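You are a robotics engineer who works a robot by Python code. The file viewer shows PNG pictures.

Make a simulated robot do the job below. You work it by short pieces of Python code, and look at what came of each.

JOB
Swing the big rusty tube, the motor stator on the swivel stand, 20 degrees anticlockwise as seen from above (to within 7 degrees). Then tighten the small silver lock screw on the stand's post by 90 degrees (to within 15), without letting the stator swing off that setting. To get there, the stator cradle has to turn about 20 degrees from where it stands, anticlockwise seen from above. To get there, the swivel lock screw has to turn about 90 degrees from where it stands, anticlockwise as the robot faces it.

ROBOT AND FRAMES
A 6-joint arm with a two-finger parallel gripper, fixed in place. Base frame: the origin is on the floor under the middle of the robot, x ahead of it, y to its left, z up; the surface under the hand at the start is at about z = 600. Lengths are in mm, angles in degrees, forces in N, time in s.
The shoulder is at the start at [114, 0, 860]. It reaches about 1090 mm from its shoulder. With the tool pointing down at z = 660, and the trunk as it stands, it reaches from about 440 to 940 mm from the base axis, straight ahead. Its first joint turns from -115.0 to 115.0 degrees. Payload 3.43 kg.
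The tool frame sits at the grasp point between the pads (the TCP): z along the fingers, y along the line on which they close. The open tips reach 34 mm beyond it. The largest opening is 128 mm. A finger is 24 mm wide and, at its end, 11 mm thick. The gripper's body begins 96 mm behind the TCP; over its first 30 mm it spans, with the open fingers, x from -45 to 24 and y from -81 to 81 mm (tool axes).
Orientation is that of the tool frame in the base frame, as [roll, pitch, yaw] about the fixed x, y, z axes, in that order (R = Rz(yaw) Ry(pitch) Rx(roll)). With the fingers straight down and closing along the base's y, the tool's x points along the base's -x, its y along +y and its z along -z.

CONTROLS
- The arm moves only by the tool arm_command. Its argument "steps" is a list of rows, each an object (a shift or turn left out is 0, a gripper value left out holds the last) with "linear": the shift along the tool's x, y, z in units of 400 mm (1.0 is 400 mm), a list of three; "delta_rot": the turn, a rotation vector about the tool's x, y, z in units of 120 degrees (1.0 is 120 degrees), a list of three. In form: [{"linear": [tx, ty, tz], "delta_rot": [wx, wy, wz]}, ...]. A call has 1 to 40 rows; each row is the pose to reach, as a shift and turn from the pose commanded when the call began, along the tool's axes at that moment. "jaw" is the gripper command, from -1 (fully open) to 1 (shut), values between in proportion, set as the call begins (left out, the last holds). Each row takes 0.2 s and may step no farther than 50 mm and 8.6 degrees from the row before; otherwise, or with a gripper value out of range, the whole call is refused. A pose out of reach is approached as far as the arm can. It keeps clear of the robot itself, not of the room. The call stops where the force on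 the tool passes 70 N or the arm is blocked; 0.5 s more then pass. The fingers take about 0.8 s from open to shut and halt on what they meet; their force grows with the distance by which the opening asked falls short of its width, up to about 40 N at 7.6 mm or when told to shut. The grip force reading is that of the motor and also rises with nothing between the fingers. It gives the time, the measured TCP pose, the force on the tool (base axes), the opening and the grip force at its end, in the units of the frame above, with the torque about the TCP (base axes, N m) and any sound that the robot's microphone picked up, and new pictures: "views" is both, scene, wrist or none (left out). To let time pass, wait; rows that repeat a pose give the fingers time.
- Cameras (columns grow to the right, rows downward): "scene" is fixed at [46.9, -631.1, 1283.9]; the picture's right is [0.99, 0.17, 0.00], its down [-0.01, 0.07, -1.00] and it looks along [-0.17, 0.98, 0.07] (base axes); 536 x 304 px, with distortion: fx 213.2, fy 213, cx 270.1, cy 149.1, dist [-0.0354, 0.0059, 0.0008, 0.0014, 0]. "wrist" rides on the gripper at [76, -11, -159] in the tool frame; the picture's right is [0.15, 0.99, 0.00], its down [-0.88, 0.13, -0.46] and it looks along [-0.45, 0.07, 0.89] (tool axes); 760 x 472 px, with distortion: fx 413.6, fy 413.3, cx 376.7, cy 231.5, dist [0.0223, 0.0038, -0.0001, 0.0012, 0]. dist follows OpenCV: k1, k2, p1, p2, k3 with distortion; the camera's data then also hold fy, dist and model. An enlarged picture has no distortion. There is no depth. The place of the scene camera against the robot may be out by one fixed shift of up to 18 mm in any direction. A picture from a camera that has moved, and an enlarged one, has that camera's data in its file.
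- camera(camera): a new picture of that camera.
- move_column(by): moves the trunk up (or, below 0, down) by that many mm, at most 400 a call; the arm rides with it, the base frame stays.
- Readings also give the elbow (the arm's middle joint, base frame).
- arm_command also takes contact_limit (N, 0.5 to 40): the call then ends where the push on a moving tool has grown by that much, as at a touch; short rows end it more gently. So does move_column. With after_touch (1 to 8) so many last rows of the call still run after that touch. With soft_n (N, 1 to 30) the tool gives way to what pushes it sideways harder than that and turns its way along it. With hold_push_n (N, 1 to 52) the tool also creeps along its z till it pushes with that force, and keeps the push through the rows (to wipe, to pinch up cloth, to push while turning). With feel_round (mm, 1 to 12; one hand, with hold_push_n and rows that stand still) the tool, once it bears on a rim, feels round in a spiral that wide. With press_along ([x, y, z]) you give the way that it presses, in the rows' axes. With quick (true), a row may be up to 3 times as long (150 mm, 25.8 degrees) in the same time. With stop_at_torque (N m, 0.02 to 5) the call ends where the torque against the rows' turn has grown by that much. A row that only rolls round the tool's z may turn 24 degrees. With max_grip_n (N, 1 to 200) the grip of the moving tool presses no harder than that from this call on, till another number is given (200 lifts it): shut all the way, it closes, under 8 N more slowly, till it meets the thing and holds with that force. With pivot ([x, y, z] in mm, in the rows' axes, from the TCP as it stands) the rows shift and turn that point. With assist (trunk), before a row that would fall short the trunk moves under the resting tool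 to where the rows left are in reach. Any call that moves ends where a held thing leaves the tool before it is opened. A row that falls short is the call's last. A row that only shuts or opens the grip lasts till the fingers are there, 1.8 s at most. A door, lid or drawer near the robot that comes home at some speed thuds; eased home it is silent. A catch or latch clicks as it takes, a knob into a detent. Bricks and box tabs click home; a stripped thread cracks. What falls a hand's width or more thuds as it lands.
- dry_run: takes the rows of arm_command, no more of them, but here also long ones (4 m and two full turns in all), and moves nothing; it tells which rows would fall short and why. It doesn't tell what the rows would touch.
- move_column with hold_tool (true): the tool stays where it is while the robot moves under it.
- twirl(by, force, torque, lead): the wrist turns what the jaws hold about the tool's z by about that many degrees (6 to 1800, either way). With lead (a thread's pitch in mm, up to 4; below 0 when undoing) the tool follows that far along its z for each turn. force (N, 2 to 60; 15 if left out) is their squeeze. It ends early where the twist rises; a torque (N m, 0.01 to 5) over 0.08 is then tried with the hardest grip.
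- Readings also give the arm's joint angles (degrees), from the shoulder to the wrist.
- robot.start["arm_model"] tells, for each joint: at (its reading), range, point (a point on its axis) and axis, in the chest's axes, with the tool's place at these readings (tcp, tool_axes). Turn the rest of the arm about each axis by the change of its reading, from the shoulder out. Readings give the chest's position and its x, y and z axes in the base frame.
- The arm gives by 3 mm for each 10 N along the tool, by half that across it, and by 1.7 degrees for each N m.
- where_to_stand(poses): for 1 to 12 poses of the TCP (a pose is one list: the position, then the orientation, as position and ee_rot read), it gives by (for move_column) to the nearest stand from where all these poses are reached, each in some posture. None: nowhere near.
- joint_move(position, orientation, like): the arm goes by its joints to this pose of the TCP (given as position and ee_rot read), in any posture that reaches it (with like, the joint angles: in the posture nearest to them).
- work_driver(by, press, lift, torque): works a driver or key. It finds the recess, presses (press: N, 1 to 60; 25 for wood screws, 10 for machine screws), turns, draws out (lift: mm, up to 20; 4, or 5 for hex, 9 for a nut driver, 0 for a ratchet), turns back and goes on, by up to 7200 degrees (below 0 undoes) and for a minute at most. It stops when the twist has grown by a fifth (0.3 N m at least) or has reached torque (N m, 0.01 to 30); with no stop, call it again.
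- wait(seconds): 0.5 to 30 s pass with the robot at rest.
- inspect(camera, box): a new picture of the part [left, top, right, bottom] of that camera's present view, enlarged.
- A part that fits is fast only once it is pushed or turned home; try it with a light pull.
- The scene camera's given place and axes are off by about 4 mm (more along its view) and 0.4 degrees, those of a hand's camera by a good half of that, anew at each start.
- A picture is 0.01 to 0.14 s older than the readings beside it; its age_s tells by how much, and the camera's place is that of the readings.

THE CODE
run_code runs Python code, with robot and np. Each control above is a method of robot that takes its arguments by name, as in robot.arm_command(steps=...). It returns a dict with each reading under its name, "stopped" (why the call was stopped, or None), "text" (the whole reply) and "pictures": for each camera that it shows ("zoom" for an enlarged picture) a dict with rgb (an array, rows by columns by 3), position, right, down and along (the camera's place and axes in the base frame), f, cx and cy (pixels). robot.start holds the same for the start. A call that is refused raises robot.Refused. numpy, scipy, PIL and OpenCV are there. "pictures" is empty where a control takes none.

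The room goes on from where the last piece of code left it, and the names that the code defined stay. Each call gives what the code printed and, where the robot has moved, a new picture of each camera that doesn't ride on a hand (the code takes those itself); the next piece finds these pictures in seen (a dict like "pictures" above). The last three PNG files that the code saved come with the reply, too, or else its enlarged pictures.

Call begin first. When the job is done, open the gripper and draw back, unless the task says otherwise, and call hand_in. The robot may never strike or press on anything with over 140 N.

Request:
begin()

```text
The code runs in /workdir/runs/start0.
clock: 0.0
position: [488.0, 289.6, 1073.4]
ee_rot: [180.0, 0.1, 180.0]
wrist_force: [-0.9, -0.5, 0.1]
torque: [0.0, 0.0, 0.0]
gripper_width: 127.7
finger_force: 0.1
joint angles: [-37.6, 1.7, 0.0, 87.6, 0.0, 90.7, 37.6]
elbow: [157.3, 35.9, 1282.4]
trunk travel left (down, up): [-375.0, 415.0]
chest position: [112.9, -0.7, 860.0]
chest axes: [[1.0, 0.0004, 0.0], [-0.0004, 1.0, -0.0001], [0.0, 0.0001, 1.0]]
at 0 s; pictures: scene
```

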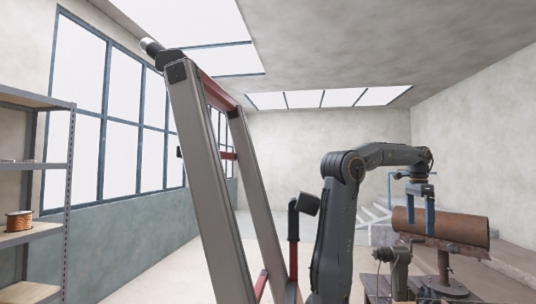

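```python
import numpy as np, cv2
from PIL import Image
print(robot.start.keys())
print(robot.start['arm_model'])
print(robot.start['text'])
r=robot.camera(camera='wrist')
p=r['pictures']['wrist']
print({k:v for k,v in p.items() if k!='rgb'})
Image.fromarray(p['rgb']).save('w0.png')
z=robot.inspect(camera='scene',box=[350,170,536,304])
Image.fromarray(z['pictures']['zoom']['rgb']).save('z0.png')
print({k:v for k,v in z['pictures']['zoom'].items() if k!='rgb'})
```

```text
dict_keys(['stopped', 'text', 'clock', 'position', 'ee_rot', 'wrist_force', 'torque', 'gripper_width', 'finger_force', 'joint angles', 'elbow', 'trunk travel left (down, up)', 'chest position', 'chest axes', 'pictures', 'arm_model'])
{'at': [-37.59, 1.73, 0.0, 87.57, 0.0, 90.7, 37.57], 'range': [[-112.0, 112.0], [-18.0, 155.0], [0.0, 0.0], [2.0, 147.0], [-164.0, 164.0], [-115.0, 115.0], [-172.0, 172.0]], 'point': [[0.0, 0.0, -99.9], [0.0, -0.1, 0.1], [3.0, 2.3, 126.0], [42.5, 32.7, 418.6], [148.6, 114.4, 461.3], [374.9, 288.6, 464.8], [374.9, 288.6, 394.8]], 'axis': [[0.0, 0.0001, -1.0], [-0.6101, 0.7924, 0.0], [0.0, 0.0, 0.0], [-0.6101, 0.7924, 0.0], [0.7923, 0.61, 0.0122], [-0.6101, 0.7924, 0.0], [0.0, 0.0, -1.0]], 'slides': [False, False, False, False, False, False, False], 'tcp': [374.9, 288.6, 213.8], 'tool_axes': [[-1.0, -0.0004, 0.0], [-0.0004, 1.0, 0.0], [0.0, 0.0, -1.0]]}
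clock: 0.0
position: [488.0, 289.6, 1073.4]
ee_rot: [180.0, 0.1, 180.0]
wrist_force: [-0.9, -0.5, 0.1]
torque: [0.0, 0.0, 0.0]
gripper_width: 127.7
finger_force: 0.1
joint angles: [-37.6, 1.7, 0.0, 87.6, 0.0, 90.7, 37.6]
elbow: [157.3, 35.9, 1282.4]
trunk travel left (down, up): [-375.0, 415.0]
chest position: [112.9, -0.7, 860.0]
chest axes: [[1.0, 0.0004, 0.0], [-0.0004, 1.0, -0.0001], [0.0, 0.0001, 1.0]]
{'position': array([ 411.6,  279.3, 1232.2]), 'right': array([-0.1468,  0.9892, -0.0015]), 'down': array([0.8805, 0.1313, 0.4556]), 'along': array([ 0.4509,  0.0655, -0.8902]), 'f': 413.6, 'cx': 376.7, 'cy': 231.5, 'fy': 413.3, 'dist': array([ 0.0223,  0.0038, -0.0001,  0.0012,  0.    ]), 'model': 'radial', 'age_s': 0.13}
{'position': array([  46.9, -631.1, 1283.9]), 'right': array([0.9861, 0.1662, 0.    ]), 'down': array([-0.0119,  0.0709, -0.9974]), 'along': array([-0.1658,  0.9835,  0.0719]), 'f': 463.2, 'cx': -89.4, 'cy': -45.7, 'age_s': 0.126}
at 0 s; pictures: w0.png, z0.png
```

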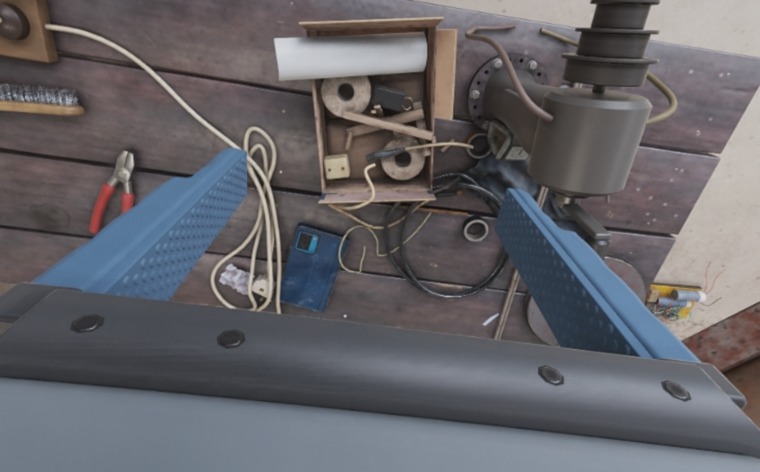

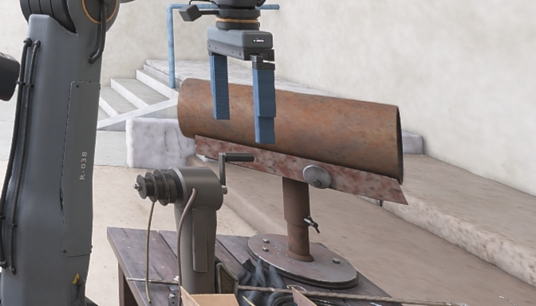

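```python
from scipy.spatial.transform import Rotation as Rot, Slerp
S={'last':robot.start}
def RR(e): return Rot.from_euler('xyz',e,degrees=True).as_matrix()
def EE(R): return Rot.from_matrix(R).as_euler('xyz',degrees=True)
def pose():
    r=S['last']; return np.array(r['position'],float),RR(r['ee_rot'])
def brief(r):
    print('stop',r.get('stopped'),'| pos',r.get('position'),'rot',r.get('ee_rot'),'F',r.get('wrist_force'),'T',r.get('torque'),'w',r.get('gripper_width'),'gf',r.get('finger_force'),'q',r.get('joint angles'),'t',r.get('clock'))
    for k in r:
        if 'sound' in k: print(k,r[k])
def rows_to(p1,R1,step=30,astep=6,p0=None,R0=None):
    if p0 is None: p0,R0=pose()
    d=R0.T@(np.array(p1,float)-p0); w=Rot.from_matrix(R0.T@R1).as_rotvec(degrees=True)
    n=int(max(1,np.ceil(np.linalg.norm(d)/step),np.ceil(np.linalg.norm(w)/astep)))
    return [{'linear':list(map(float,d*(i/n)/400)),'delta_rot':list(map(float,w*(i/n)/120))} for i in range(1,n+1)]
def goto(p1,R1=None,step=30,astep=6,quiet=False,**kw):
    if R1 is None: R1=pose()[1]
    rows=rows_to(p1,R1,step,astep)
    assert len(rows)<=40,len(rows)
    r=robot.arm_command(steps=rows,**kw); S['last']=r
    if not quiet: brief(r)
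    return r
def dry(p1,R1):
    r=robot.dry_run(steps=rows_to(p1,R1,48,8)); print(r['text']); return r
PIC={}
def snap(name,cam='wrist',save=True):
    r=robot.camera(camera=cam); p=r['pictures'][cam]; PIC[name]=p
    if save: Image.fromarray(p['rgb']).save(name+'.png')
    return p
def zoom(name,box,cam='wrist',save=True):
    r=robot.inspect(camera=cam,box=[int(b) for b in box]); p=r['pictures']['zoom']; PIC[name]=p
    if save: Image.fromarray(p['rgb']).save(name+'.png')
    return p
def ray(p,u,v):
    if isinstance(p,str): p=PIC[p]
    K=np.array([[p['f'],0,p['cx']],[0,p.get('fy',p['f']),p['cy']],[0,0,1.]])
    d=np.array(p.get('dist',np.zeros(5)),float)
    x,y=cv2.undistortPoints(np.array([[[u,v]]],float),K,d)[0,0]
    w=np.array(p['along'])+x*np.array(p['right'])+y*np.array(p['down'])
    return np.array(p['position'],float),w/np.linalg.norm(w)
def proj(p,X):
    if isinstance(p,str): p=PIC[p]
    X=np.atleast_2d(X).astype(float)-np.array(p['position'])
    C=np.stack([X@np.array(p['right']),X@np.array(p['down']),X@np.array(p['along'])],1)
    K=np.array([[p['f'],0,p['cx']],[0,p.get('fy',p['f']),p['cy']],[0,0,1.]])
    d=np.array(p.get('dist',np.zeros(5)),float)
    return cv2.projectPoints(C,np.zeros(3),np.zeros(3),K,d)[0][:,0]
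def tri(*obs):
    A=np.zeros((3,3));b=np.zeros(3);L=[]
    for o in obs:
        c,w=ray(*o);M=np.eye(3)-np.outer(w,w);A+=M;b+=M@c;L.append((c,M))
    X=np.linalg.solve(A,b)
    return X.round(1),[round(float(np.linalg.norm(M@(X-c))),1) for c,M in L]
def atz(p,u,v,z):
    c,w=ray(p,u,v); return (c+w*(z-c[2])/w[2]).round(1)
CAMP=np.array([76,-11,-159.])
_a=np.array([-0.4509,0.0655,0.8902]);_r=np.array([0.1468,0.9892,0.0015]);_d=np.cross(_a,_r)
CAMR=np.stack([_r,_d,_a],1)
def Rdown(yaw,tilt=0):
    # fingers down, then tilted outward by tilt, heading yaw
    return Rot.from_euler('z',yaw,degrees=True).as_matrix()@Rot.from_euler('y',-tilt,degrees=True).as_matrix()@RR([180,0,180])
PIC['w0']=p; PIC['z0']=z['pictures']['zoom']; PIC['s0']=robot.start['pictures']['scene']
r=robot.move_column(by=200); S['last']=r; brief(r)
p0,R0=pose()
dry([480,380,p0[2]],Rdown(45,15))
```

```text
stop None | pos [489.6, 288.3, 1273.8] rot [180.0, 0.1, 180.0] F [0.3, 0.2, -0.5] T [0.0, 0.03, -0.02] w 127.7 gf 0.0 q [-33.8, 8.1, 0.0, 80.0, 0.0, 91.9, 33.8] t 3.0
every row is in reach
at 3 s; pictures: scene
```

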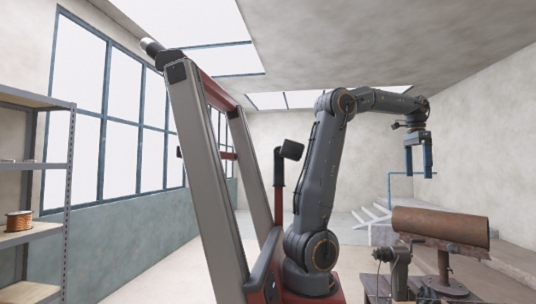

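```python
r=goto([480,380,1273],Rdown(45,15))
print(r['text'])
snap('w1')
```

```text
stop None | pos [478.3, 382.1, 1272.4] rot [-179.9, 14.9, -135.0] F [-0.4, 0.5, 0.0] T [0.01, 0.0, -0.01] w 127.7 gf 0.1 q [-41.8, 5.8, 0.0, 84.2, 0.8, 75.1, -3.4] t 5.1
clock: 5.1
position: [478.3, 382.1, 1272.4]
ee_rot: [-179.9, 14.9, -135.0]
wrist_force: [-0.4, 0.5, 0.0]
torque: [0.01, 0.0, -0.01]
gripper_width: 127.7
finger_force: 0.1
joint angles: [-41.8, 5.8, 0.0, 84.2, 0.8, 75.1, -3.4]
elbow: [121.2, 56.3, 1472.6]
joints allow a turn about the tool's z of: [170.0, -160.0]
trunk travel left (down, up): [-575.0, 215.0]
chest position: [58.0, 0.1, 1059.0]
chest axes: [[1.0, 0.0, 0.0], [0.0, 1.0, -0.0001], [0.0, 0.0001, 1.0]]
at 5 s; pictures: scene, w1.png
```

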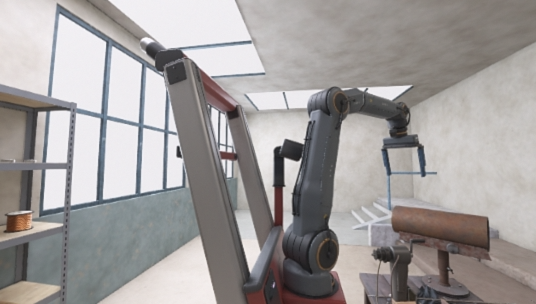

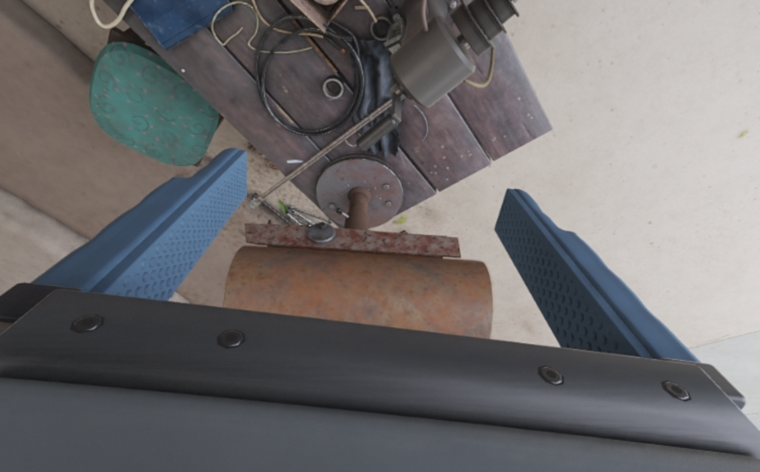

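```python
zoom('z1',[290,150,440,260])
zoom('z2',[385,195,505,304],cam='scene')
zoom('z3',[200,130,520,350])
print(PIC['w1']['position'],PIC['w1']['along'])
```

```text
[ 404.4  292.5 1406.9] [ 0.4233  0.5183 -0.7431]
at 5 s; pictures: z1.png, z2.png, z3.png
```

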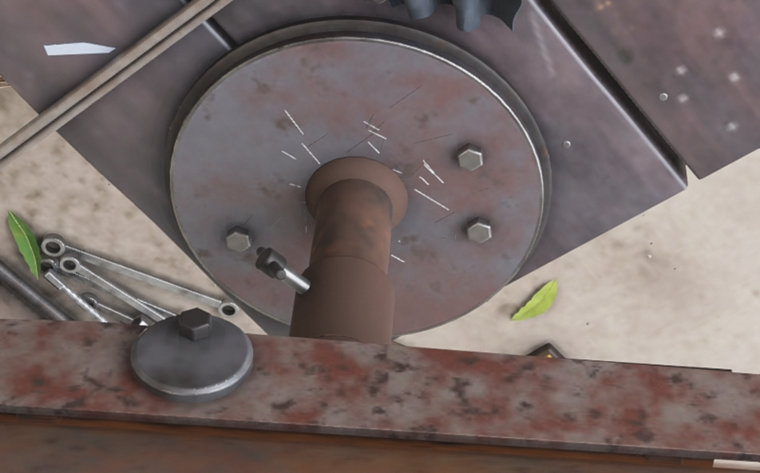

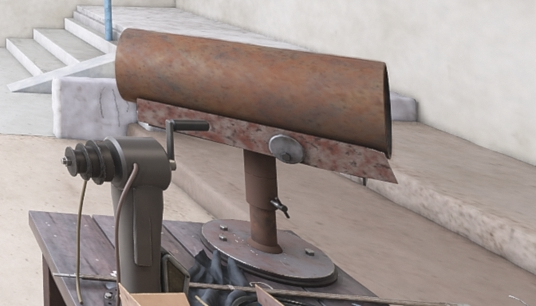

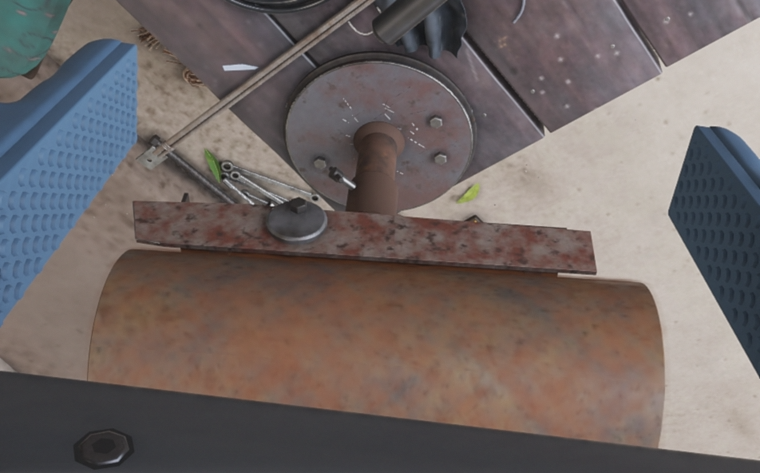

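```python
print('screw head',tri(('z1',269,263),('z2',281,207)))
print('bolt',tri(('z1',195,324),('z2',286,157)))
print('post base',tri(('z1',357,200),('z2',265,247)))
print('cradle right bottom',tri(('z3',133,202),('z2',397,183)))
print('cradle right top',tri(('z3',135,242),('z2',385,153)))
print('cradle left bottom',tri(('z3',591,231),('z2',138,121)))
print('cradle left top',tri(('z3',596,273),('z2',137,98)))
zoom('z4',[325,190,375,228])
zoom('z5',[430,255,470,285],cam='scene')
```

```text
screw head (array([823.6, 684. , 712.9]), [7.5, 7.5])
bolt (array([800.6, 624.5, 831.4]), [5.9, 5.9])
post base (array([819.7, 737. , 607. ]), [6.3, 6.3])
cradle right bottom (array([916.4, 539. , 831.4]), [6.1, 6.1])
cradle right top (array([909.4, 550.6, 876.2]), [5.4, 5.4])
cradle left bottom (array([612.7, 800.7, 824.8]), [5.4, 5.4])
cradle left top (array([613.7, 801.5, 875.3]), [6.1, 6.1])
at 5 s; pictures: z4.png, z5.png
```

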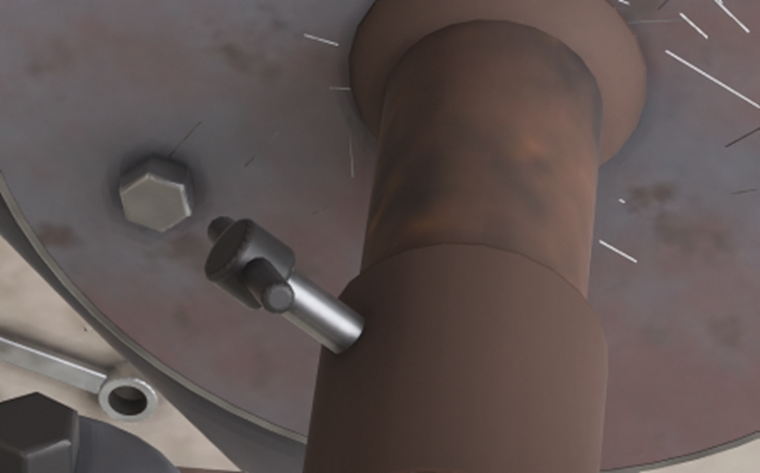

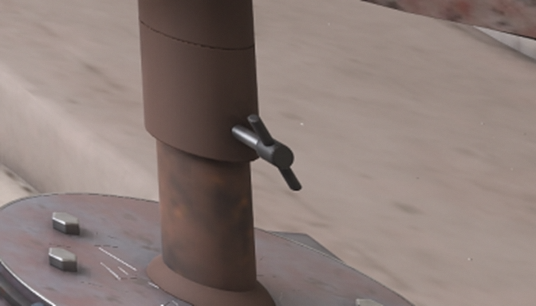

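```python
dry([740,400,1200],Rdown(80,10))
r=goto([740,400,1200],Rdown(80,10))
snap('w2')
c=proj('w2',[824,684,713])[0]; print(c)
zoom('z6',[c[0]-62,c[1]-38,c[0]+62,c[1]+38])
```

```text
would fall short: row 6 (row 6: the arm is stretched; short by 13.0 mm and 1.0 degrees; the last pose is in reach with the trunk moved by 50.0 mm; with assist the robot looks for a place from which the rows are in reach)
stop None | pos [726.7, 397.9, 1204.6] rot [-179.9, 10.5, -101.8] F [-0.2, -0.5, -0.7] T [-0.02, 0.01, 0.0] w 127.7 gf 0.1 q [-28.2, 56.8, 0.0, 10.9, 8.2, 105.3, -47.3] t 7.5
[340.78066531 190.92913413]
at 8 s; pictures: scene, w2.png, z6.png
```

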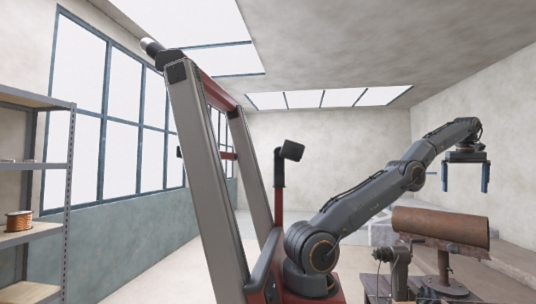

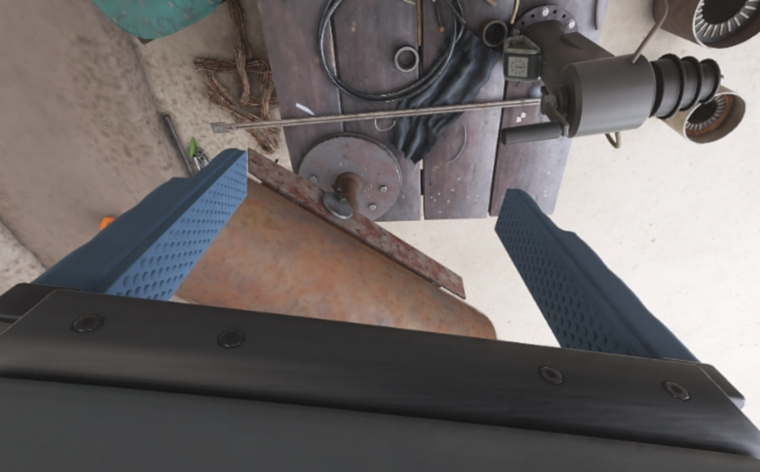

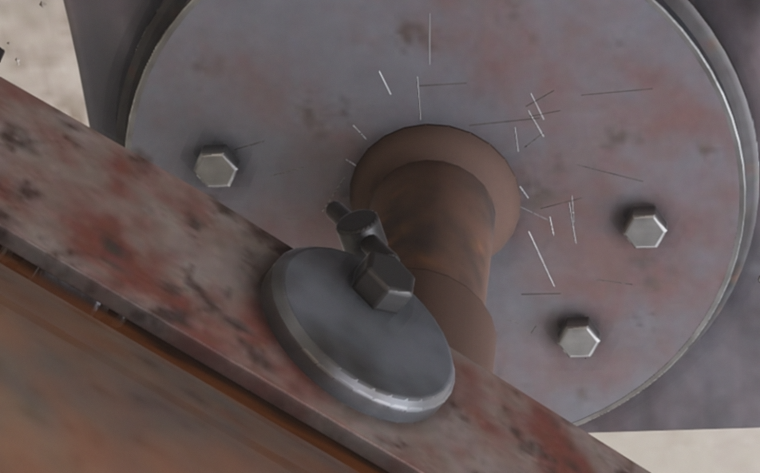

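```python
print('screw face',tri(('z4',228,243),('z6',357,219)))
print('bolt A',tri(('z1',238,237),('z6',215,168)))
print('bolt B',tri(('z1',471,158),('z6',646,231)))
print('bolt C',tri(('z1',480,231),('z6',579,341)))
print('cradle bolt',tri(('z1',195,318),('z6',390,272)))
print('cradle right bottom',tri(('z3',133,202),('w2',249,149)))
print('cradle left bottom',tri(('z3',591,231),('w2',462,277)))
print('cradle left top',tri(('z3',596,273),('w2',466,299)))
print('rod tip',tri(('z3',150,158),('w2',220,128)))
zoom('z7',[190,20,660,312])
zoom('z8',[480,0,740,162])
```

```text
screw face (array([831.6, 677.5, 711.3]), [0.6, 0.6])
bolt A (array([893.9, 712.8, 615.3]), [0.1, 0.1])
bolt B (array([751.6, 742.5, 617.8]), [0.4, 0.4])
bolt C (array([777.2, 786.6, 617.2]), [0.4, 0.4])
cradle bolt (array([803.5, 619.5, 832.9]), [0.6, 0.6])
cradle right bottom (array([921.6, 537.2, 833.9]), [0.1, 0.1])
cradle left bottom (array([616.3, 795. , 828.3]), [0.6, 0.6])
cradle left top (array([617. , 793.5, 880.8]), [0.6, 0.6])
rod tip (array([1056.4,  598.9,  608.4]), [0.3, 0.3])
at 8 s; pictures: z7.png, z8.png
```

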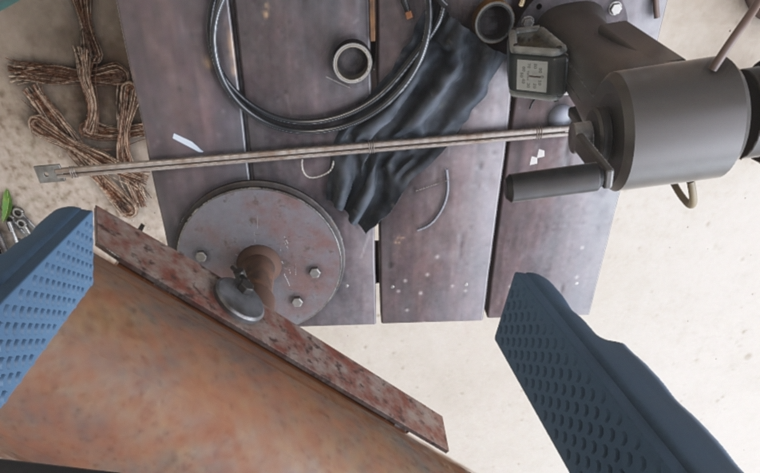

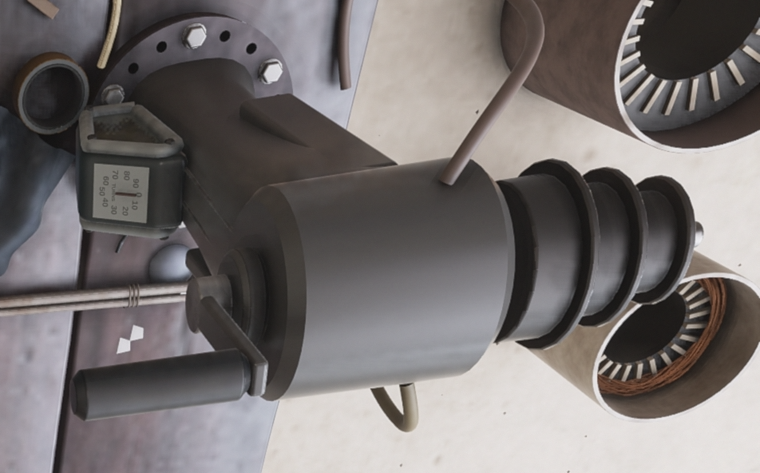

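```python
print('crank tip',tri(('w1',361,146),('z8',76,395)))
print('crank root',tri(('w1',397,115),('z8',252,372)))
print('crank tip(scene)',tri(('z2',209,126),('z8',76,395)))
print('spindle end',tri(('z2',65,160),('z8',702,234)))
print('crank hub',tri(('z2',172,165),('z8',195,303)))
P=np.array([[893.9,712.8],[751.6,742.5],[777.2,786.6]])
A=np.c_[2*P,np.ones(3)];s=np.linalg.solve(A,(P**2).sum(1));print(s[:2],np.sqrt(s[2]+s[0]**2+s[1]**2))
# base disc edge
pts=[(170,190),(200,100),(260,52),(350,36),(440,58),(510,115),(543,200),(520,275),(450,322),(200,275)]
Q=np.array([atz('z1',u,v,610)[:2] for u,v in pts]);A=np.c_[2*Q,np.ones(len(Q))];s=np.linalg.lstsq(A,(Q**2).sum(1),rcond=None)[0];print(s[:2],np.sqrt(s[2]+s[0]**2+s[1]**2))
for uv in [(360,1),(604,105),(590,315),(140,170),(380,322)]: print(uv,atz('z7',*uv,600))
print('screw root',tri(('z4',349,334),('z5',236,132)))
print('screw face',tri(('z4',228,243),('z5',283,156)))
print('bar up',tri(('z4',278,298),('z5',254,118)))
print('bar dn',tri(('z4',218,225),('z5',296,187)))
print('bar dn',tri(('z4',218,225),('z6',334,208)))
```

```text
crank tip (array([605.1, 494.1, 924.2]), [0.9, 0.9])
crank root (array([542. , 487.6, 922.6]), [0.2, 0.2])
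crank tip(scene) (array([602.9, 496.1, 920.1]), [1.4, 1.4])
spindle end (array([355.3, 467.8, 858.5]), [0.4, 0.4])
crank hub (array([539.8, 490.6, 851.2]), [2.6, 2.6])
[823.31366997 730.35068138] 72.73552367129837
[825.91744216 733.33264525] 106.01390459206567
(360, 1) [690.8 435.7 600. ]
(604, 105) [427.  553.4 600. ]
(590, 315) [387.9 835.  600. ]
(140, 170) [951.5 602.5 600. ]
(380, 322) [667.9 835.2 600. ]
screw root (array([820.5, 707.8, 710.8]), [7.0, 7.0])
screw face (array([825.1, 678.7, 712.2]), [5.8, 5.8])
bar up (array([814.9, 683.4, 729.5]), [6.1, 6.1])
bar dn (array([834.8, 685. , 693.5]), [6.4, 6.4])
bar dn (array([841.1, 683.2, 694.2]), [0.2, 0.2])
at 8 s; pictures: none, as the robot has not moved
```

```python
from scipy.optimize import least_squares
AM=robot.start['arm_model']
def fk(q,chest):
    T=np.eye(4);pts=[]
    for i in range(7):
        a=np.array(AM['axis'][i],float);pt=np.array(AM['point'][i],float)
        pts.append((T@np.r_[pt,1])[:3]+chest)
        if np.linalg.norm(a)<.5: continue
        R=Rot.from_rotvec(a/np.linalg.norm(a)*(q[i]-AM['at'][i]),degrees=True).as_matrix()
        M=np.eye(4);M[:3,:3]=R;M[:3,3]=pt-R@pt;T=T@M
    return (T@np.r_[AM['tcp'],1])[:3]+chest,T[:3,:3]@np.array(AM['tool_axes']).T,np.array(pts)
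def chest_at(z): return np.array([112.9-(z-860)*54.9/199,0,z])
idx=[0,1,3,4,5,6]
def ik(p,R,cz,q0):
    lo=np.array([AM['range'][i][0] for i in idx]);hi=np.array([AM['range'][i][1] for i in idx])
    def full(x):
        q=np.zeros(7);q[idx]=x;return q
    def f(x):
        pp,Rr,_=fk(full(x),chest_at(cz));return np.r_[pp-p,5*Rot.from_matrix(Rr.T@R).as_rotvec(degrees=True)]
    s=least_squares(f,np.clip(np.array(q0,float)[idx],lo+.1,hi-.1),bounds=(lo,hi))
    return full(s.x).round(1),round(float(np.linalg.norm(s.fun)),1)
r=S['last'];print(fk(r['joint angles'],np.array(r['chest position']))[0],r['position'])
def Rh(yaw,pitch=0,roll=0):
    # tool z at heading yaw, pitched down by pitch; roll 0 = camera on top; roll>0 anticlockwise as seen from behind the hand
    return Rdown(yaw,90-pitch)@Rot.from_euler('z',180-roll,degrees=True).as_matrix()
print(Rh(97,0,0).round(2),Rh(97,0,30).round(2))
for cz in [860,760,660,560]:
    for roll in [-62,28,118]:
        for q0 in ([-32,70,0,40,90,70,0],[-32,70,0,40,-90,-70,0],[-32,70,0,40,90,-70,0],[-32,70,0,40,-90,70,0]):
            q,e=ik(np.array([834,660,712.]),Rh(97.4,0,roll),cz,q0)
            if e<20: print(cz,roll,q,e,fk(q,chest_at(cz))[2][3].round())
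```

```text
[ 726.77937463  397.36234142 1203.43773347] [726.7, 397.9, 1204.6]
[[-0.    0.99 -0.12]
 [ 0.    0.12  0.99]
 [ 1.   -0.   -0.  ]] [[-0.5   0.86 -0.12]
 [-0.06  0.11  0.99]
 [ 0.87  0.5  -0.  ]]
760 -62 [-29.5  79.7   0.   27.3  96.8  68.9 133.8] 0.0 [506. 207. 795.]
760 -62 [-29.5  79.7   0.   27.3 -83.2 -68.9 -46.2] 0.0 [506. 207. 795.]
760 -62 [-29.5  79.7   0.   27.3  96.8  68.9 133.8] 0.0 [506. 207. 795.]
760 -62 [-29.5  79.7   0.   27.3 -83.2 -68.9 -46.2] 0.0 [506. 207. 795.]
760 28 [-29.5  79.7   0.   27.3  96.8  68.9  43.8] 0.0 [506. 207. 795.]
760 28 [ -29.5   92.3    0.     2.   -88.3  -68.6 -122.6] 4.4 [504. 206. 702.]
760 28 [-29.5  79.7   0.   27.3  96.8  68.9  43.8] 0.0 [506. 207. 795.]
760 28 [ -29.5   92.3    0.     2.   -88.3  -68.6 -122.6] 4.4 [504. 206. 702.]
760 118 [-29.5  79.7   0.   27.3  96.8  68.9 -46.2] 0.0 [506. 207. 795.]
760 118 [-29.5  79.7   0.   27.3 -83.2 -68.9 133.8] 0.0 [506. 207. 795.]
760 118 [-29.5  79.7   0.   27.3 -83.2 -68.9 133.8] 0.0 [506. 207. 795.]
760 118 [-29.5  79.7   0.   27.3  96.8  68.9 -46.2] 0.0 [506. 207. 795.]
660 -62 [-30.5  64.9   0.   42.8  97.4  68.1 132.8] 0.0 [511. 202. 801.]
660 -62 [-30.5  64.9   0.   42.8 -82.6 -68.1 -47.2] 0.0 [511. 202. 801.]
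660 -62 [-30.5  64.9   0.   42.8  97.4  68.1 132.8] 0.0 [511. 202. 801.]
660 -62 [-30.5  64.9   0.   42.8 -82.6 -68.1 -47.2] 0.0 [511. 202. 801.]
660 28 [-30.5  64.9   0.   42.8  97.4  68.1  42.8] 0.0 [511. 202. 801.]
660 28 [ -30.5   64.9    0.    42.8  -82.6  -68.1 -137.2] 0.0 [511. 202. 801.]
660 28 [-30.5  64.9   0.   42.8  97.4  68.1  42.8] 0.0 [511. 202. 801.]
660 28 [ -30.5   64.9    0.    42.8  -82.6  -68.1 -137.2] 0.0 [511. 202. 801.]
660 118 [-30.5  64.9   0.   42.8  97.4  68.1 -47.2] 0.0 [511. 202. 801.]
660 118 [-30.5  64.9   0.   42.8 -82.6 -68.1 132.8] 0.0 [511. 202. 801.]
660 118 [-30.5  64.9   0.   42.8  97.4  68.1 -47.2] 0.0 [511. 202. 801.]
660 118 [-30.5  64.9   0.   42.8  97.4  68.1 -47.2] 0.0 [511. 202. 801.]
560 -62 [-31.5  55.2   0.   47.8  95.7  66.5 137.8] 0.0 [510. 192. 766.]
560 -62 [-31.5  55.2   0.   47.8 -84.3 -66.5 -42.2] 0.0 [510. 192. 766.]
560 -62 [-31.5  55.2   0.   47.8  95.7  66.5 137.8] 0.0 [510. 192. 766.]
560 -62 [-31.5  55.2   0.   47.8 -84.3 -66.5 -42.2] 0.0 [510. 192. 766.]
560 28 [-31.5  55.2   0.   47.8  95.7  66.5  47.8] 0.0 [510. 192. 766.]
560 28 [ -31.5   55.2    0.    47.8  -84.3  -66.5 -132.2] 0.0 [510. 192. 766.]
560 28 [-31.5  55.2   0.   47.8  95.7  66.5  47.8] 0.0 [510. 192. 766.]
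560 28 [ -31.5   55.2    0.    47.8  -84.3  -66.5 -132.2] 0.0 [510. 192. 766.]
560 118 [-31.5  55.2   0.   47.8  95.7  66.5 -42.2] 0.0 [510. 192. 766.]
560 118 [-31.5  55.2   0.   47.8 -84.3 -66.5 137.8] 0.0 [510. 192. 766.]
560 118 [-31.5  55.2   0.   47.8  95.7  66.5 -42.2] 0.0 [510. 192. 766.]
560 118 [-31.5  55.2   0.   47.8  95.7  66.5 -42.2] 0.0 [510. 192. 766.]
at 8 s; pictures: none, as the robot has not moved
```

```python
def check(p1,R1,n=6):
    p0,R0=pose();q=S['last']['joint angles'];cz=S['last']['chest position'][2]
    w=Rot.from_matrix(R0.T@R1).as_rotvec()
    for i in range(1,n+1):
        q,e=ik(p0+(np.array(p1)-p0)*i/n,R0@Rot.from_rotvec(w*i/n).as_matrix(),cz,q);print(q,e)
check([700,350,1170],Rh(80,60,90),3)
r=goto([700,350,1170],Rh(80,60,90))
check([730,350,1150],Rh(80,35,0),3)
dry([730,350,1150],Rh(80,35,0))
```

```text
[-25.1  43.6   0.   38.2  15.4  91.1 -23.1] 0.0
[-22.2  35.8   0.   54.8  22.1  80.    0.1] 0.0
[-20.1  28.8   0.   69.3  27.8  68.3  22.8] 0.0
stop None | pos [698.6, 348.8, 1167.5] rot [150.0, -0.3, 169.9] F [-0.1, 0.1, 0.4] T [0.01, 0.05, -0.01] w 127.7 gf 0.1 q [-19.9, 28.7, 0.0, 70.1, 28.0, 68.0, 22.4] t 11.1
[-16.7  31.3   0.   69.5  38.5  69.7  44.4] 0.0
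[-14.3  31.6   0.   73.6  49.6  66.6  65.1] 0.0
[-13.   30.1   0.   80.5  60.6  59.9  84.9] 0.0
every row is in reach
at 11 s; pictures: scene
```

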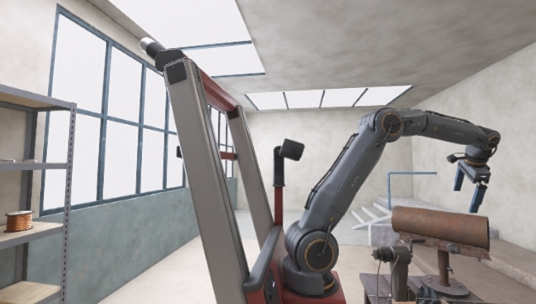

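```python
r=goto([760,350,1150],Rh(80,15,0))
r=robot.move_column(by=-200); S['last']=r; brief(r); print(r['chest position'])
snap('w3')
```

```text
stop None | pos [760.9, 350.0, 1151.5] rot [179.6, -74.8, 80.3] F [-0.3, 0.5, 0.1] T [0.01, 0.01, -0.02] w 127.7 gf 0.1 q [-9.6, 35.8, 0.0, 81.9, 84.8, 65.8, 66.0] t 15.0
stop None | pos [761.4, 350.1, 951.7] rot [179.2, -74.7, 80.7] F [0.0, -0.6, -0.6] T [0.02, 0.03, 0.03] w 127.7 gf 0.0 q [-10.4, 28.9, 0.0, 93.6, 87.4, 64.8, 60.7] t 17.9
[114.0, 0.1, 861.0]
at 18 s; pictures: scene, w3.png
```

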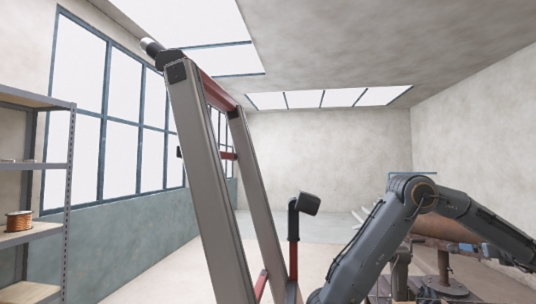

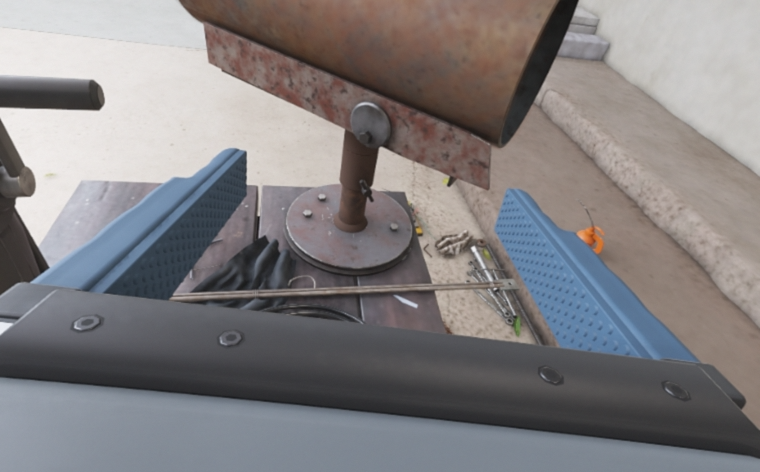

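```python
zoom('z9',[305,150,425,225])
zoom('z10',[400,100,560,200])
zoom('z11',[170,0,330,100])
```

```text
at 18 s; pictures: z9.png, z10.png, z11.png
```

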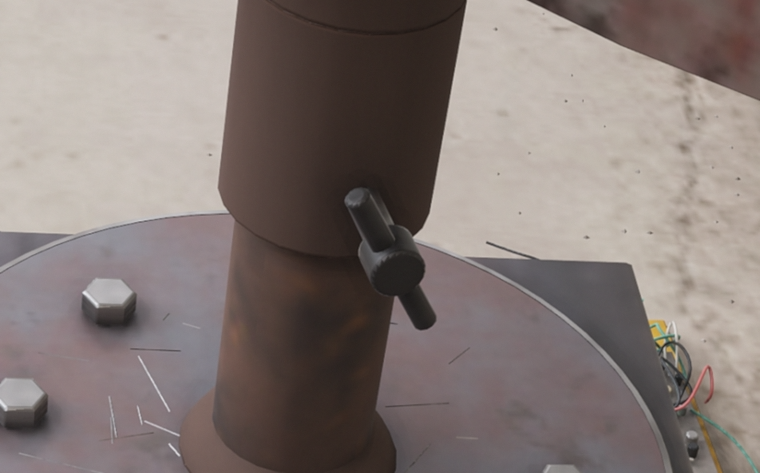

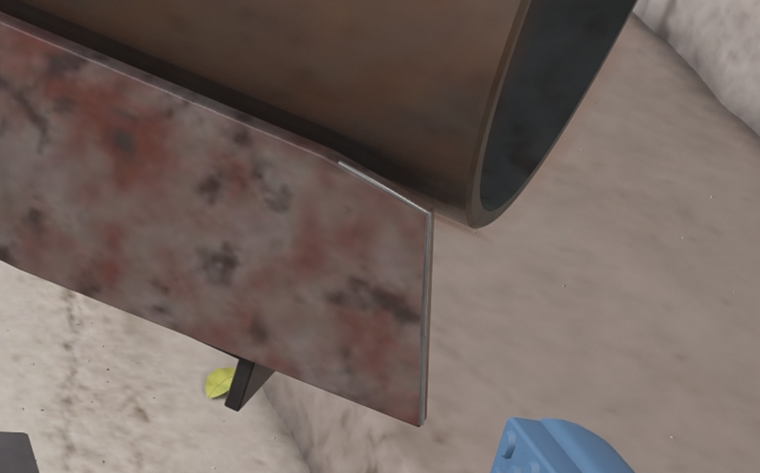

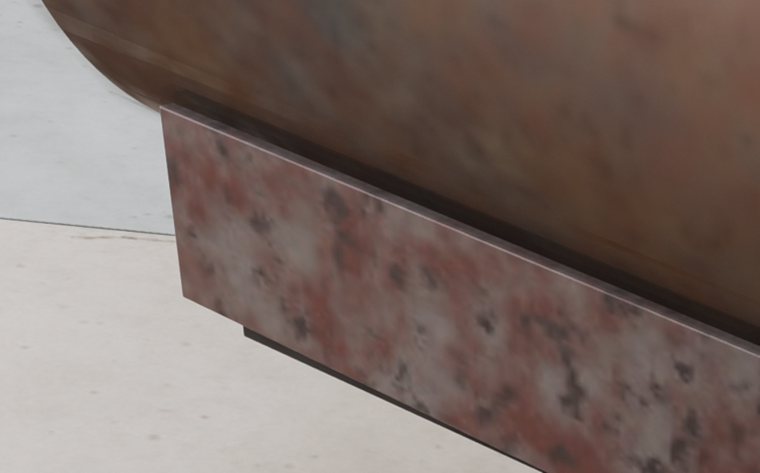

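```python
print('face',tri(('z4',228,243),('z6',357,219),('z9',397,273)))
print('bar up',tri(('z4',278,298),('z9',357,197)))
print('bar dn',tri(('z4',218,225),('z6',334,208),('z9',425,321)))
RB=tri(('z3',133,202),('w2',249,149),('z10',420,426));print('RB',RB)
RT=tri(('z3',135,242),('z10',427,214));print('RT',RT)
LB=tri(('z3',591,231),('z7',443,416),('z11',184,296));print('LB',LB)
LT=tri(('z3',596,272),('z7',448,450),('z11',161,108));print('LT',LT)
for a,b in [(RB,LB),(RT,LT)]:
    d=b[0]-a[0];print(np.degrees(np.arctan2(d[1],d[0])),np.linalg.norm(d))
print('bolt B',tri(('z1',471,158),('z6',646,231),('z9',21,396)))
print('bolt C',tri(('z1',480,231),('z6',579,341),('z9',109,293)))
```

```text
face (array([829.1, 674.6, 717.2]), [0.9, 1.8, 1.1])
bar up (array([817.7, 678.7, 735.5]), [0.1, 0.1])
bar dn (array([838.9, 680.8, 699.1]), [0.6, 1.4, 1.0])
RB (array([921.8, 537.6, 833. ]), [0.5, 0.2, 0.7])
RT (array([911.6, 548.2, 879.1]), [1.4, 1.4])
LB (array([615.8, 791.9, 832.7]), [0.9, 1.2, 0.9])
LT (array([616.8, 791.4, 881.8]), [1.0, 1.8, 1.0])
140.27186804769457 397.8750808985152
140.47852519135728 382.1787147395836
bolt B (array([750.4, 740. , 622.8]), [0.8, 1.3, 0.9])
bolt C (array([775.2, 782.8, 623.7]), [0.8, 1.8, 1.1])
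at 18 s; pictures: none, as the robot has not moved
```

```python
C=np.array([823.5,729.,0])
def un(h):
    a=np.radians(h-180);return np.array([np.cos(a),np.sin(a),0]),np.array([-np.sin(a),np.cos(a),0])
def pushpose(h,gap,s=155,z=856):
    u,n=un(h);p=C+u*s+n*(-84.3-34-gap);p[2]=z
    return p,Rh(h-90,0,0)
for h,g in [(140.2,60),(140.2,0),(150,0),(160.2,0),(163,0)]:
    p,R=pushpose(h,g);print(p.round(1),ik(p,R,861,S['last']['joint angles']))
p,R=pushpose(140.2,60)
check(p,R,3)
r=goto(p,R,step=20,astep=4,jaw=1,contact_limit=10)
snap('w4')
```

```text
[828.5 492.8 856. ] (array([-28.4,  43.3,   0. ,  94.4, 151.6,  51.3,  18.7]), 0.0)
[866.9 538.9 856. ] (array([-30.2,  49.3,   0. ,  82.1, 151.3,  45.2,  21.1]), 0.0)
[898.6 549.  856. ] (array([-26.7,  56. ,   0. ,  68.9, 131. ,  46.7,  38.3]), 0.0)
[929.3 565.2 856. ] (array([-24.2,  66.7,   0. ,  47.3, 111.5,  50.6,  58.2]), 0.0)
[937.1 570.6 856. ] (array([-23.7,  71.3,   0. ,  38.1, 106. ,  52. ,  65.1]), 0.0)
[-15.8  31.8   0.   97.1 105.8  55.9  48.5] 0.0
[-21.9  36.6   0.   97.6 128.2  51.5  33.4] 0.0
[-28.4  43.3   0.   94.4 151.6  51.3  18.7] 0.0
stop None | pos [828.3, 491.7, 853.6] rot [-125.6, -89.8, -4.1] F [0.6, 0.2, -0.5] T [0.03, 0.02, 0.02] w 0.0 gf 28.1 q [-28.3, 43.3, 0.0, 94.7, 151.4, 51.6, 18.8] t 25.8
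at 26 s; pictures: scene, w4.png
```

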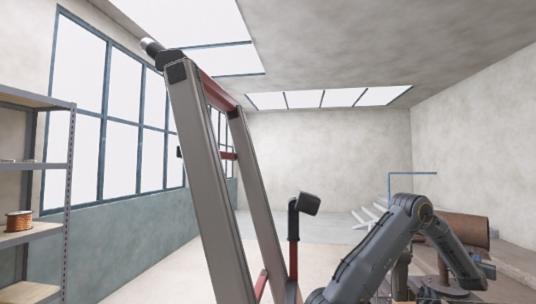

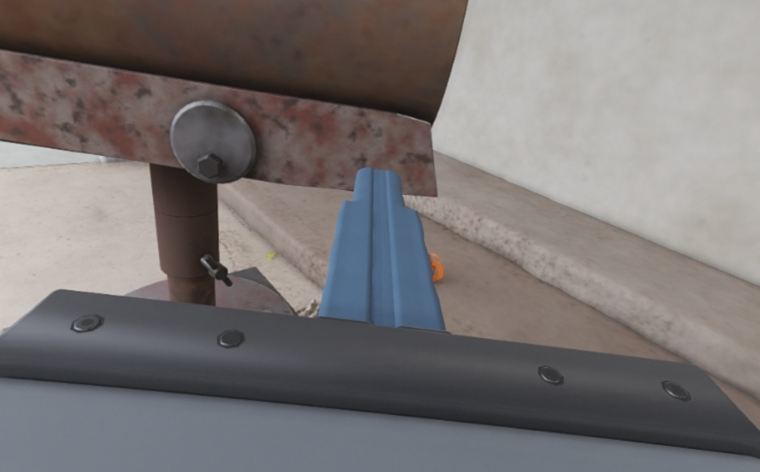

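```python
zoom('z12',[135,195,275,305])
zoom('z13',[340,90,480,215])
print(proj('w4',[RB[0],RT[0],[829.1,674.6,717.2]]))
p,R=pushpose(140.2,10)
r=goto(p,R,step=10,contact_limit=3)
if not r['stopped']:
    p,R=pushpose(140.2,-4)
    r=goto(p,R,step=1.5,contact_limit=2.5)
snap('w5')
```

```text
[[439.89436154 196.00502273]
 [432.33925809 122.44398657]
 [223.30917937 274.24946753]]
stop None | pos [859.9, 531.2, 857.9] rot [36.1, -89.7, -165.6] F [0.7, 0.3, 0.0] T [0.01, 0.01, -0.01] w 0.0 gf 28.1 q [-30.0, 48.0, 0.0, 84.5, 151.4, 46.6, 20.5] t 28.3
stop stopped in row 7: the force on the tool changed by as much as was asked; the commanded pose now lies on the row's line, as far along as the tool got | pos [864.8, 537.8, 857.5] rot [-19.7, -89.9, -110.2] F [-0.3, -0.7, -0.3] T [0.0, -0.04, 0.01] w 0.0 gf 28.3 q [-30.3, 48.9, 0.0, 82.8, 151.7, 45.5, 20.8] t 30.3
at 30 s; pictures: scene, z12.png, z13.png, w5.png
```

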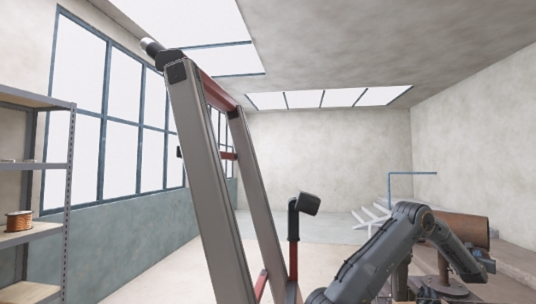

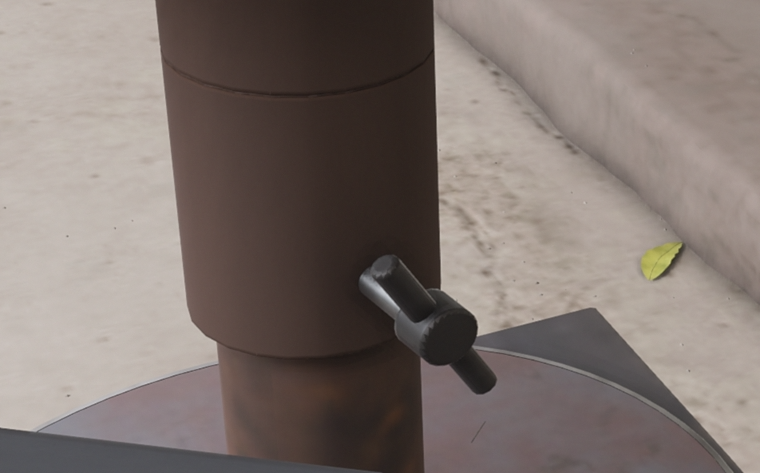

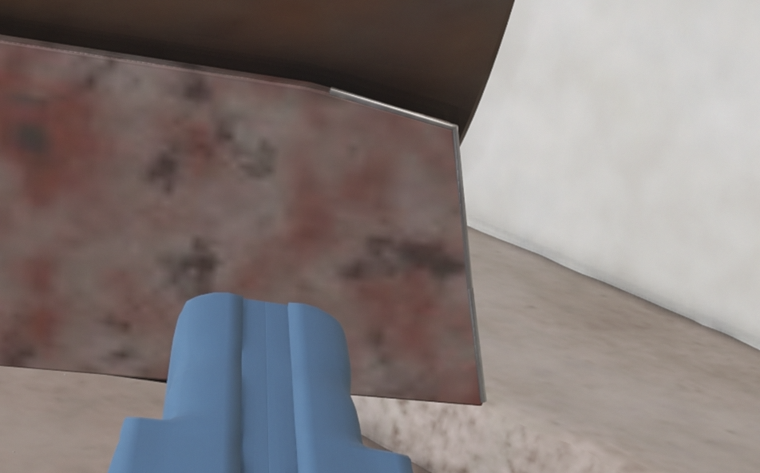

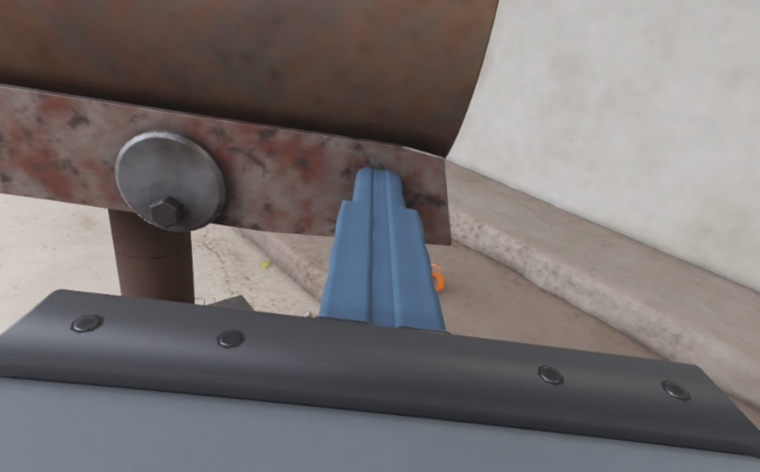

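```python
def path(poses,**kw):
    p0,R0=pose()
    rows=[{'linear':list(map(float,R0.T@(np.array(p)-p0)/400)),'delta_rot':list(map(float,Rot.from_matrix(R0.T@R).as_rotvec(degrees=True)/120))} for p,R in poses]
    r=robot.arm_command(steps=rows,**kw);S['last']=r;brief(r);return r
r=path([pushpose(h,2,z=857) for h in np.linspace(140.7,148.2,16)],contact_limit=25)
snap('w6')
r=robot.wait(seconds=1.5);S['last']=r;brief(r)
snap('w7')
```

```text
stop None | pos [890.9, 545.7, 856.4] rot [-154.7, -89.9, 33.1] F [-6.3, -0.2, 0.5] T [0.05, -0.01, 0.13] w 0.0 gf 28.3 q [-27.2, 54.0, 0.0, 72.5, 134.5, 46.5, 35.0] t 33.9
stop None | pos [891.2, 545.8, 856.4] rot [-160.2, -89.8, 38.5] F [-5.9, -1.5, 0.8] T [0.03, -0.02, 0.08] w 0.0 gf 28.5 q [-27.2, 54.1, 0.0, 72.4, 134.5, 46.5, 35.0] t 35.4
at 35 s; pictures: scene, w6.png, w7.png
```

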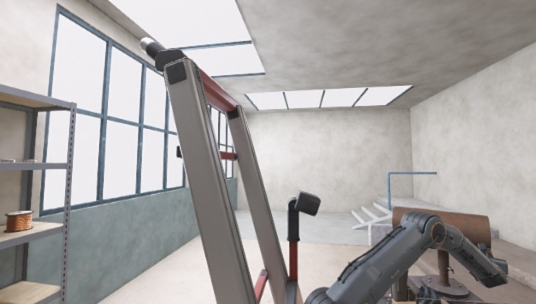

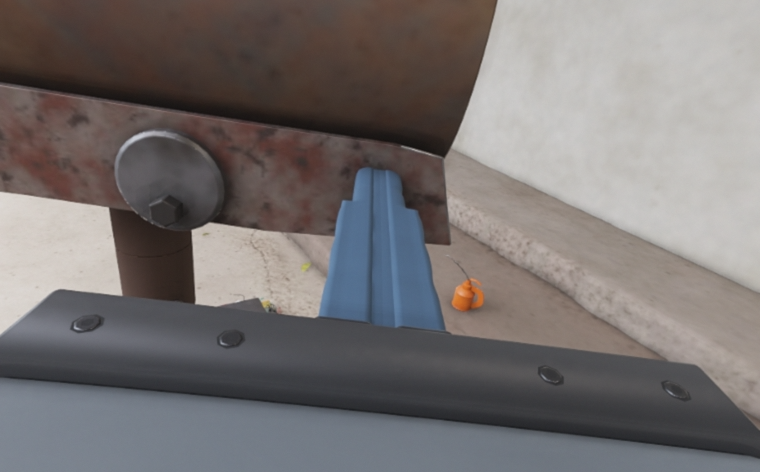

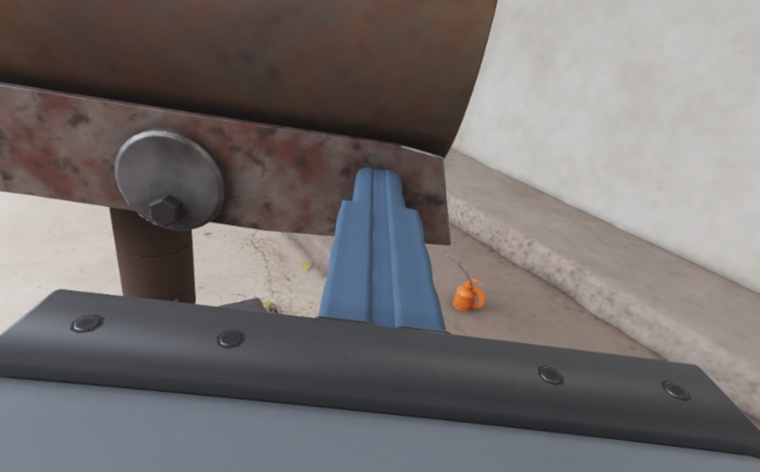

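```python
r=path([pushpose(h,2,z=857) for h in np.linspace(148.7,160.2,24)],contact_limit=25)
p,R=pose();print('heading',np.degrees(np.arctan2(R[1,2],R[0,2]))+90)
snap('w8')
r=goto(*pushpose(160.2,60),step=8)
snap('w9')
```

```text
stop None | pos [929.5, 563.1, 857.5] rot [115.2, -89.8, 134.9] F [-2.9, -4.9, -0.6] T [0.02, -0.02, 0.02] w 0.0 gf 27.8 q [-24.2, 65.9, 0.0, 48.5, 111.9, 50.6, 57.5] t 40.6
heading 160.09986552005788
stop None | pos [907.8, 507.3, 856.3] rot [4.0, -89.7, -114.0] F [0.2, 0.5, -0.9] T [0.04, 0.01, 0.01] w 0.0 gf 28.6 q [-20.9, 59.1, 0.0, 62.9, 114.9, 56.4, 50.3] t 42.6
at 43 s; pictures: scene, w8.png, w9.png
```

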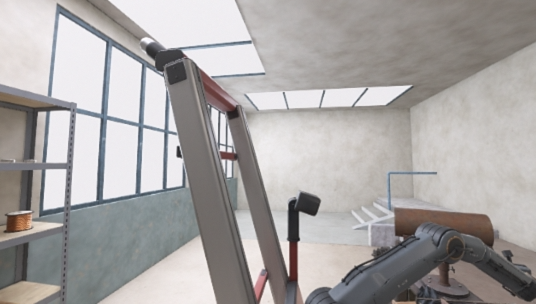

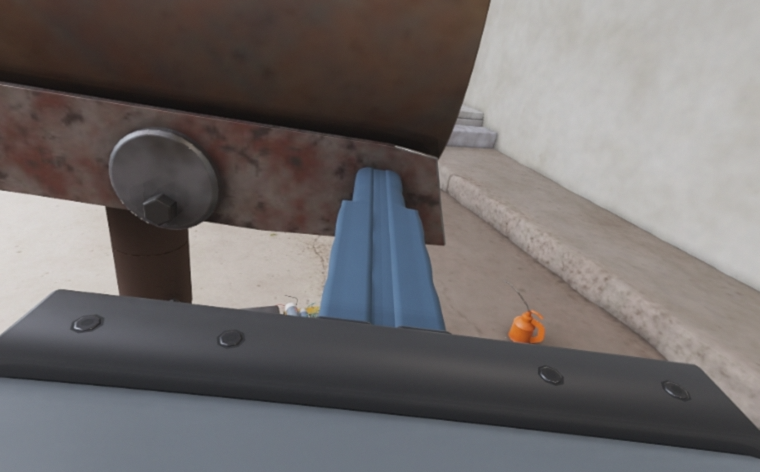

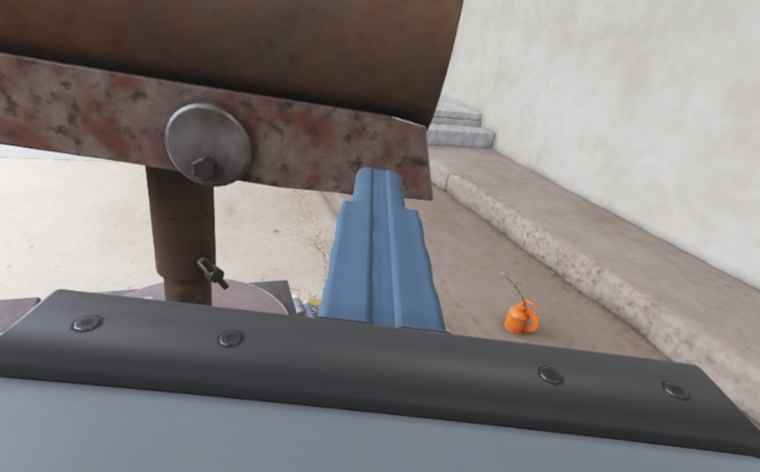

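```python
zoom('z14',[150,225,275,305])
zoom('z15',[340,90,480,215],save=False)
r=goto([850,470,830],Rh(88,5,0),step=15,astep=3,jaw=-1)
snap('w10')
c=proj('w10',[847,680,717])[0];print(c)
zoom('z16',[c[0]-62,c[1]-38,c[0]+62,c[1]+38])
```

```text
stop None | pos [851.0, 470.0, 829.5] rot [-178.2, -84.8, 86.3] F [0.0, -0.6, 0.0] T [0.01, 0.01, -0.05] w 128.0 gf 0.0 q [-16.8, 59.8, 0.0, 61.9, 95.5, 71.4, 58.4] t 44.5
[351.76080675 206.59621038]
at 44 s; pictures: scene, z14.png, w10.png, z16.png
```

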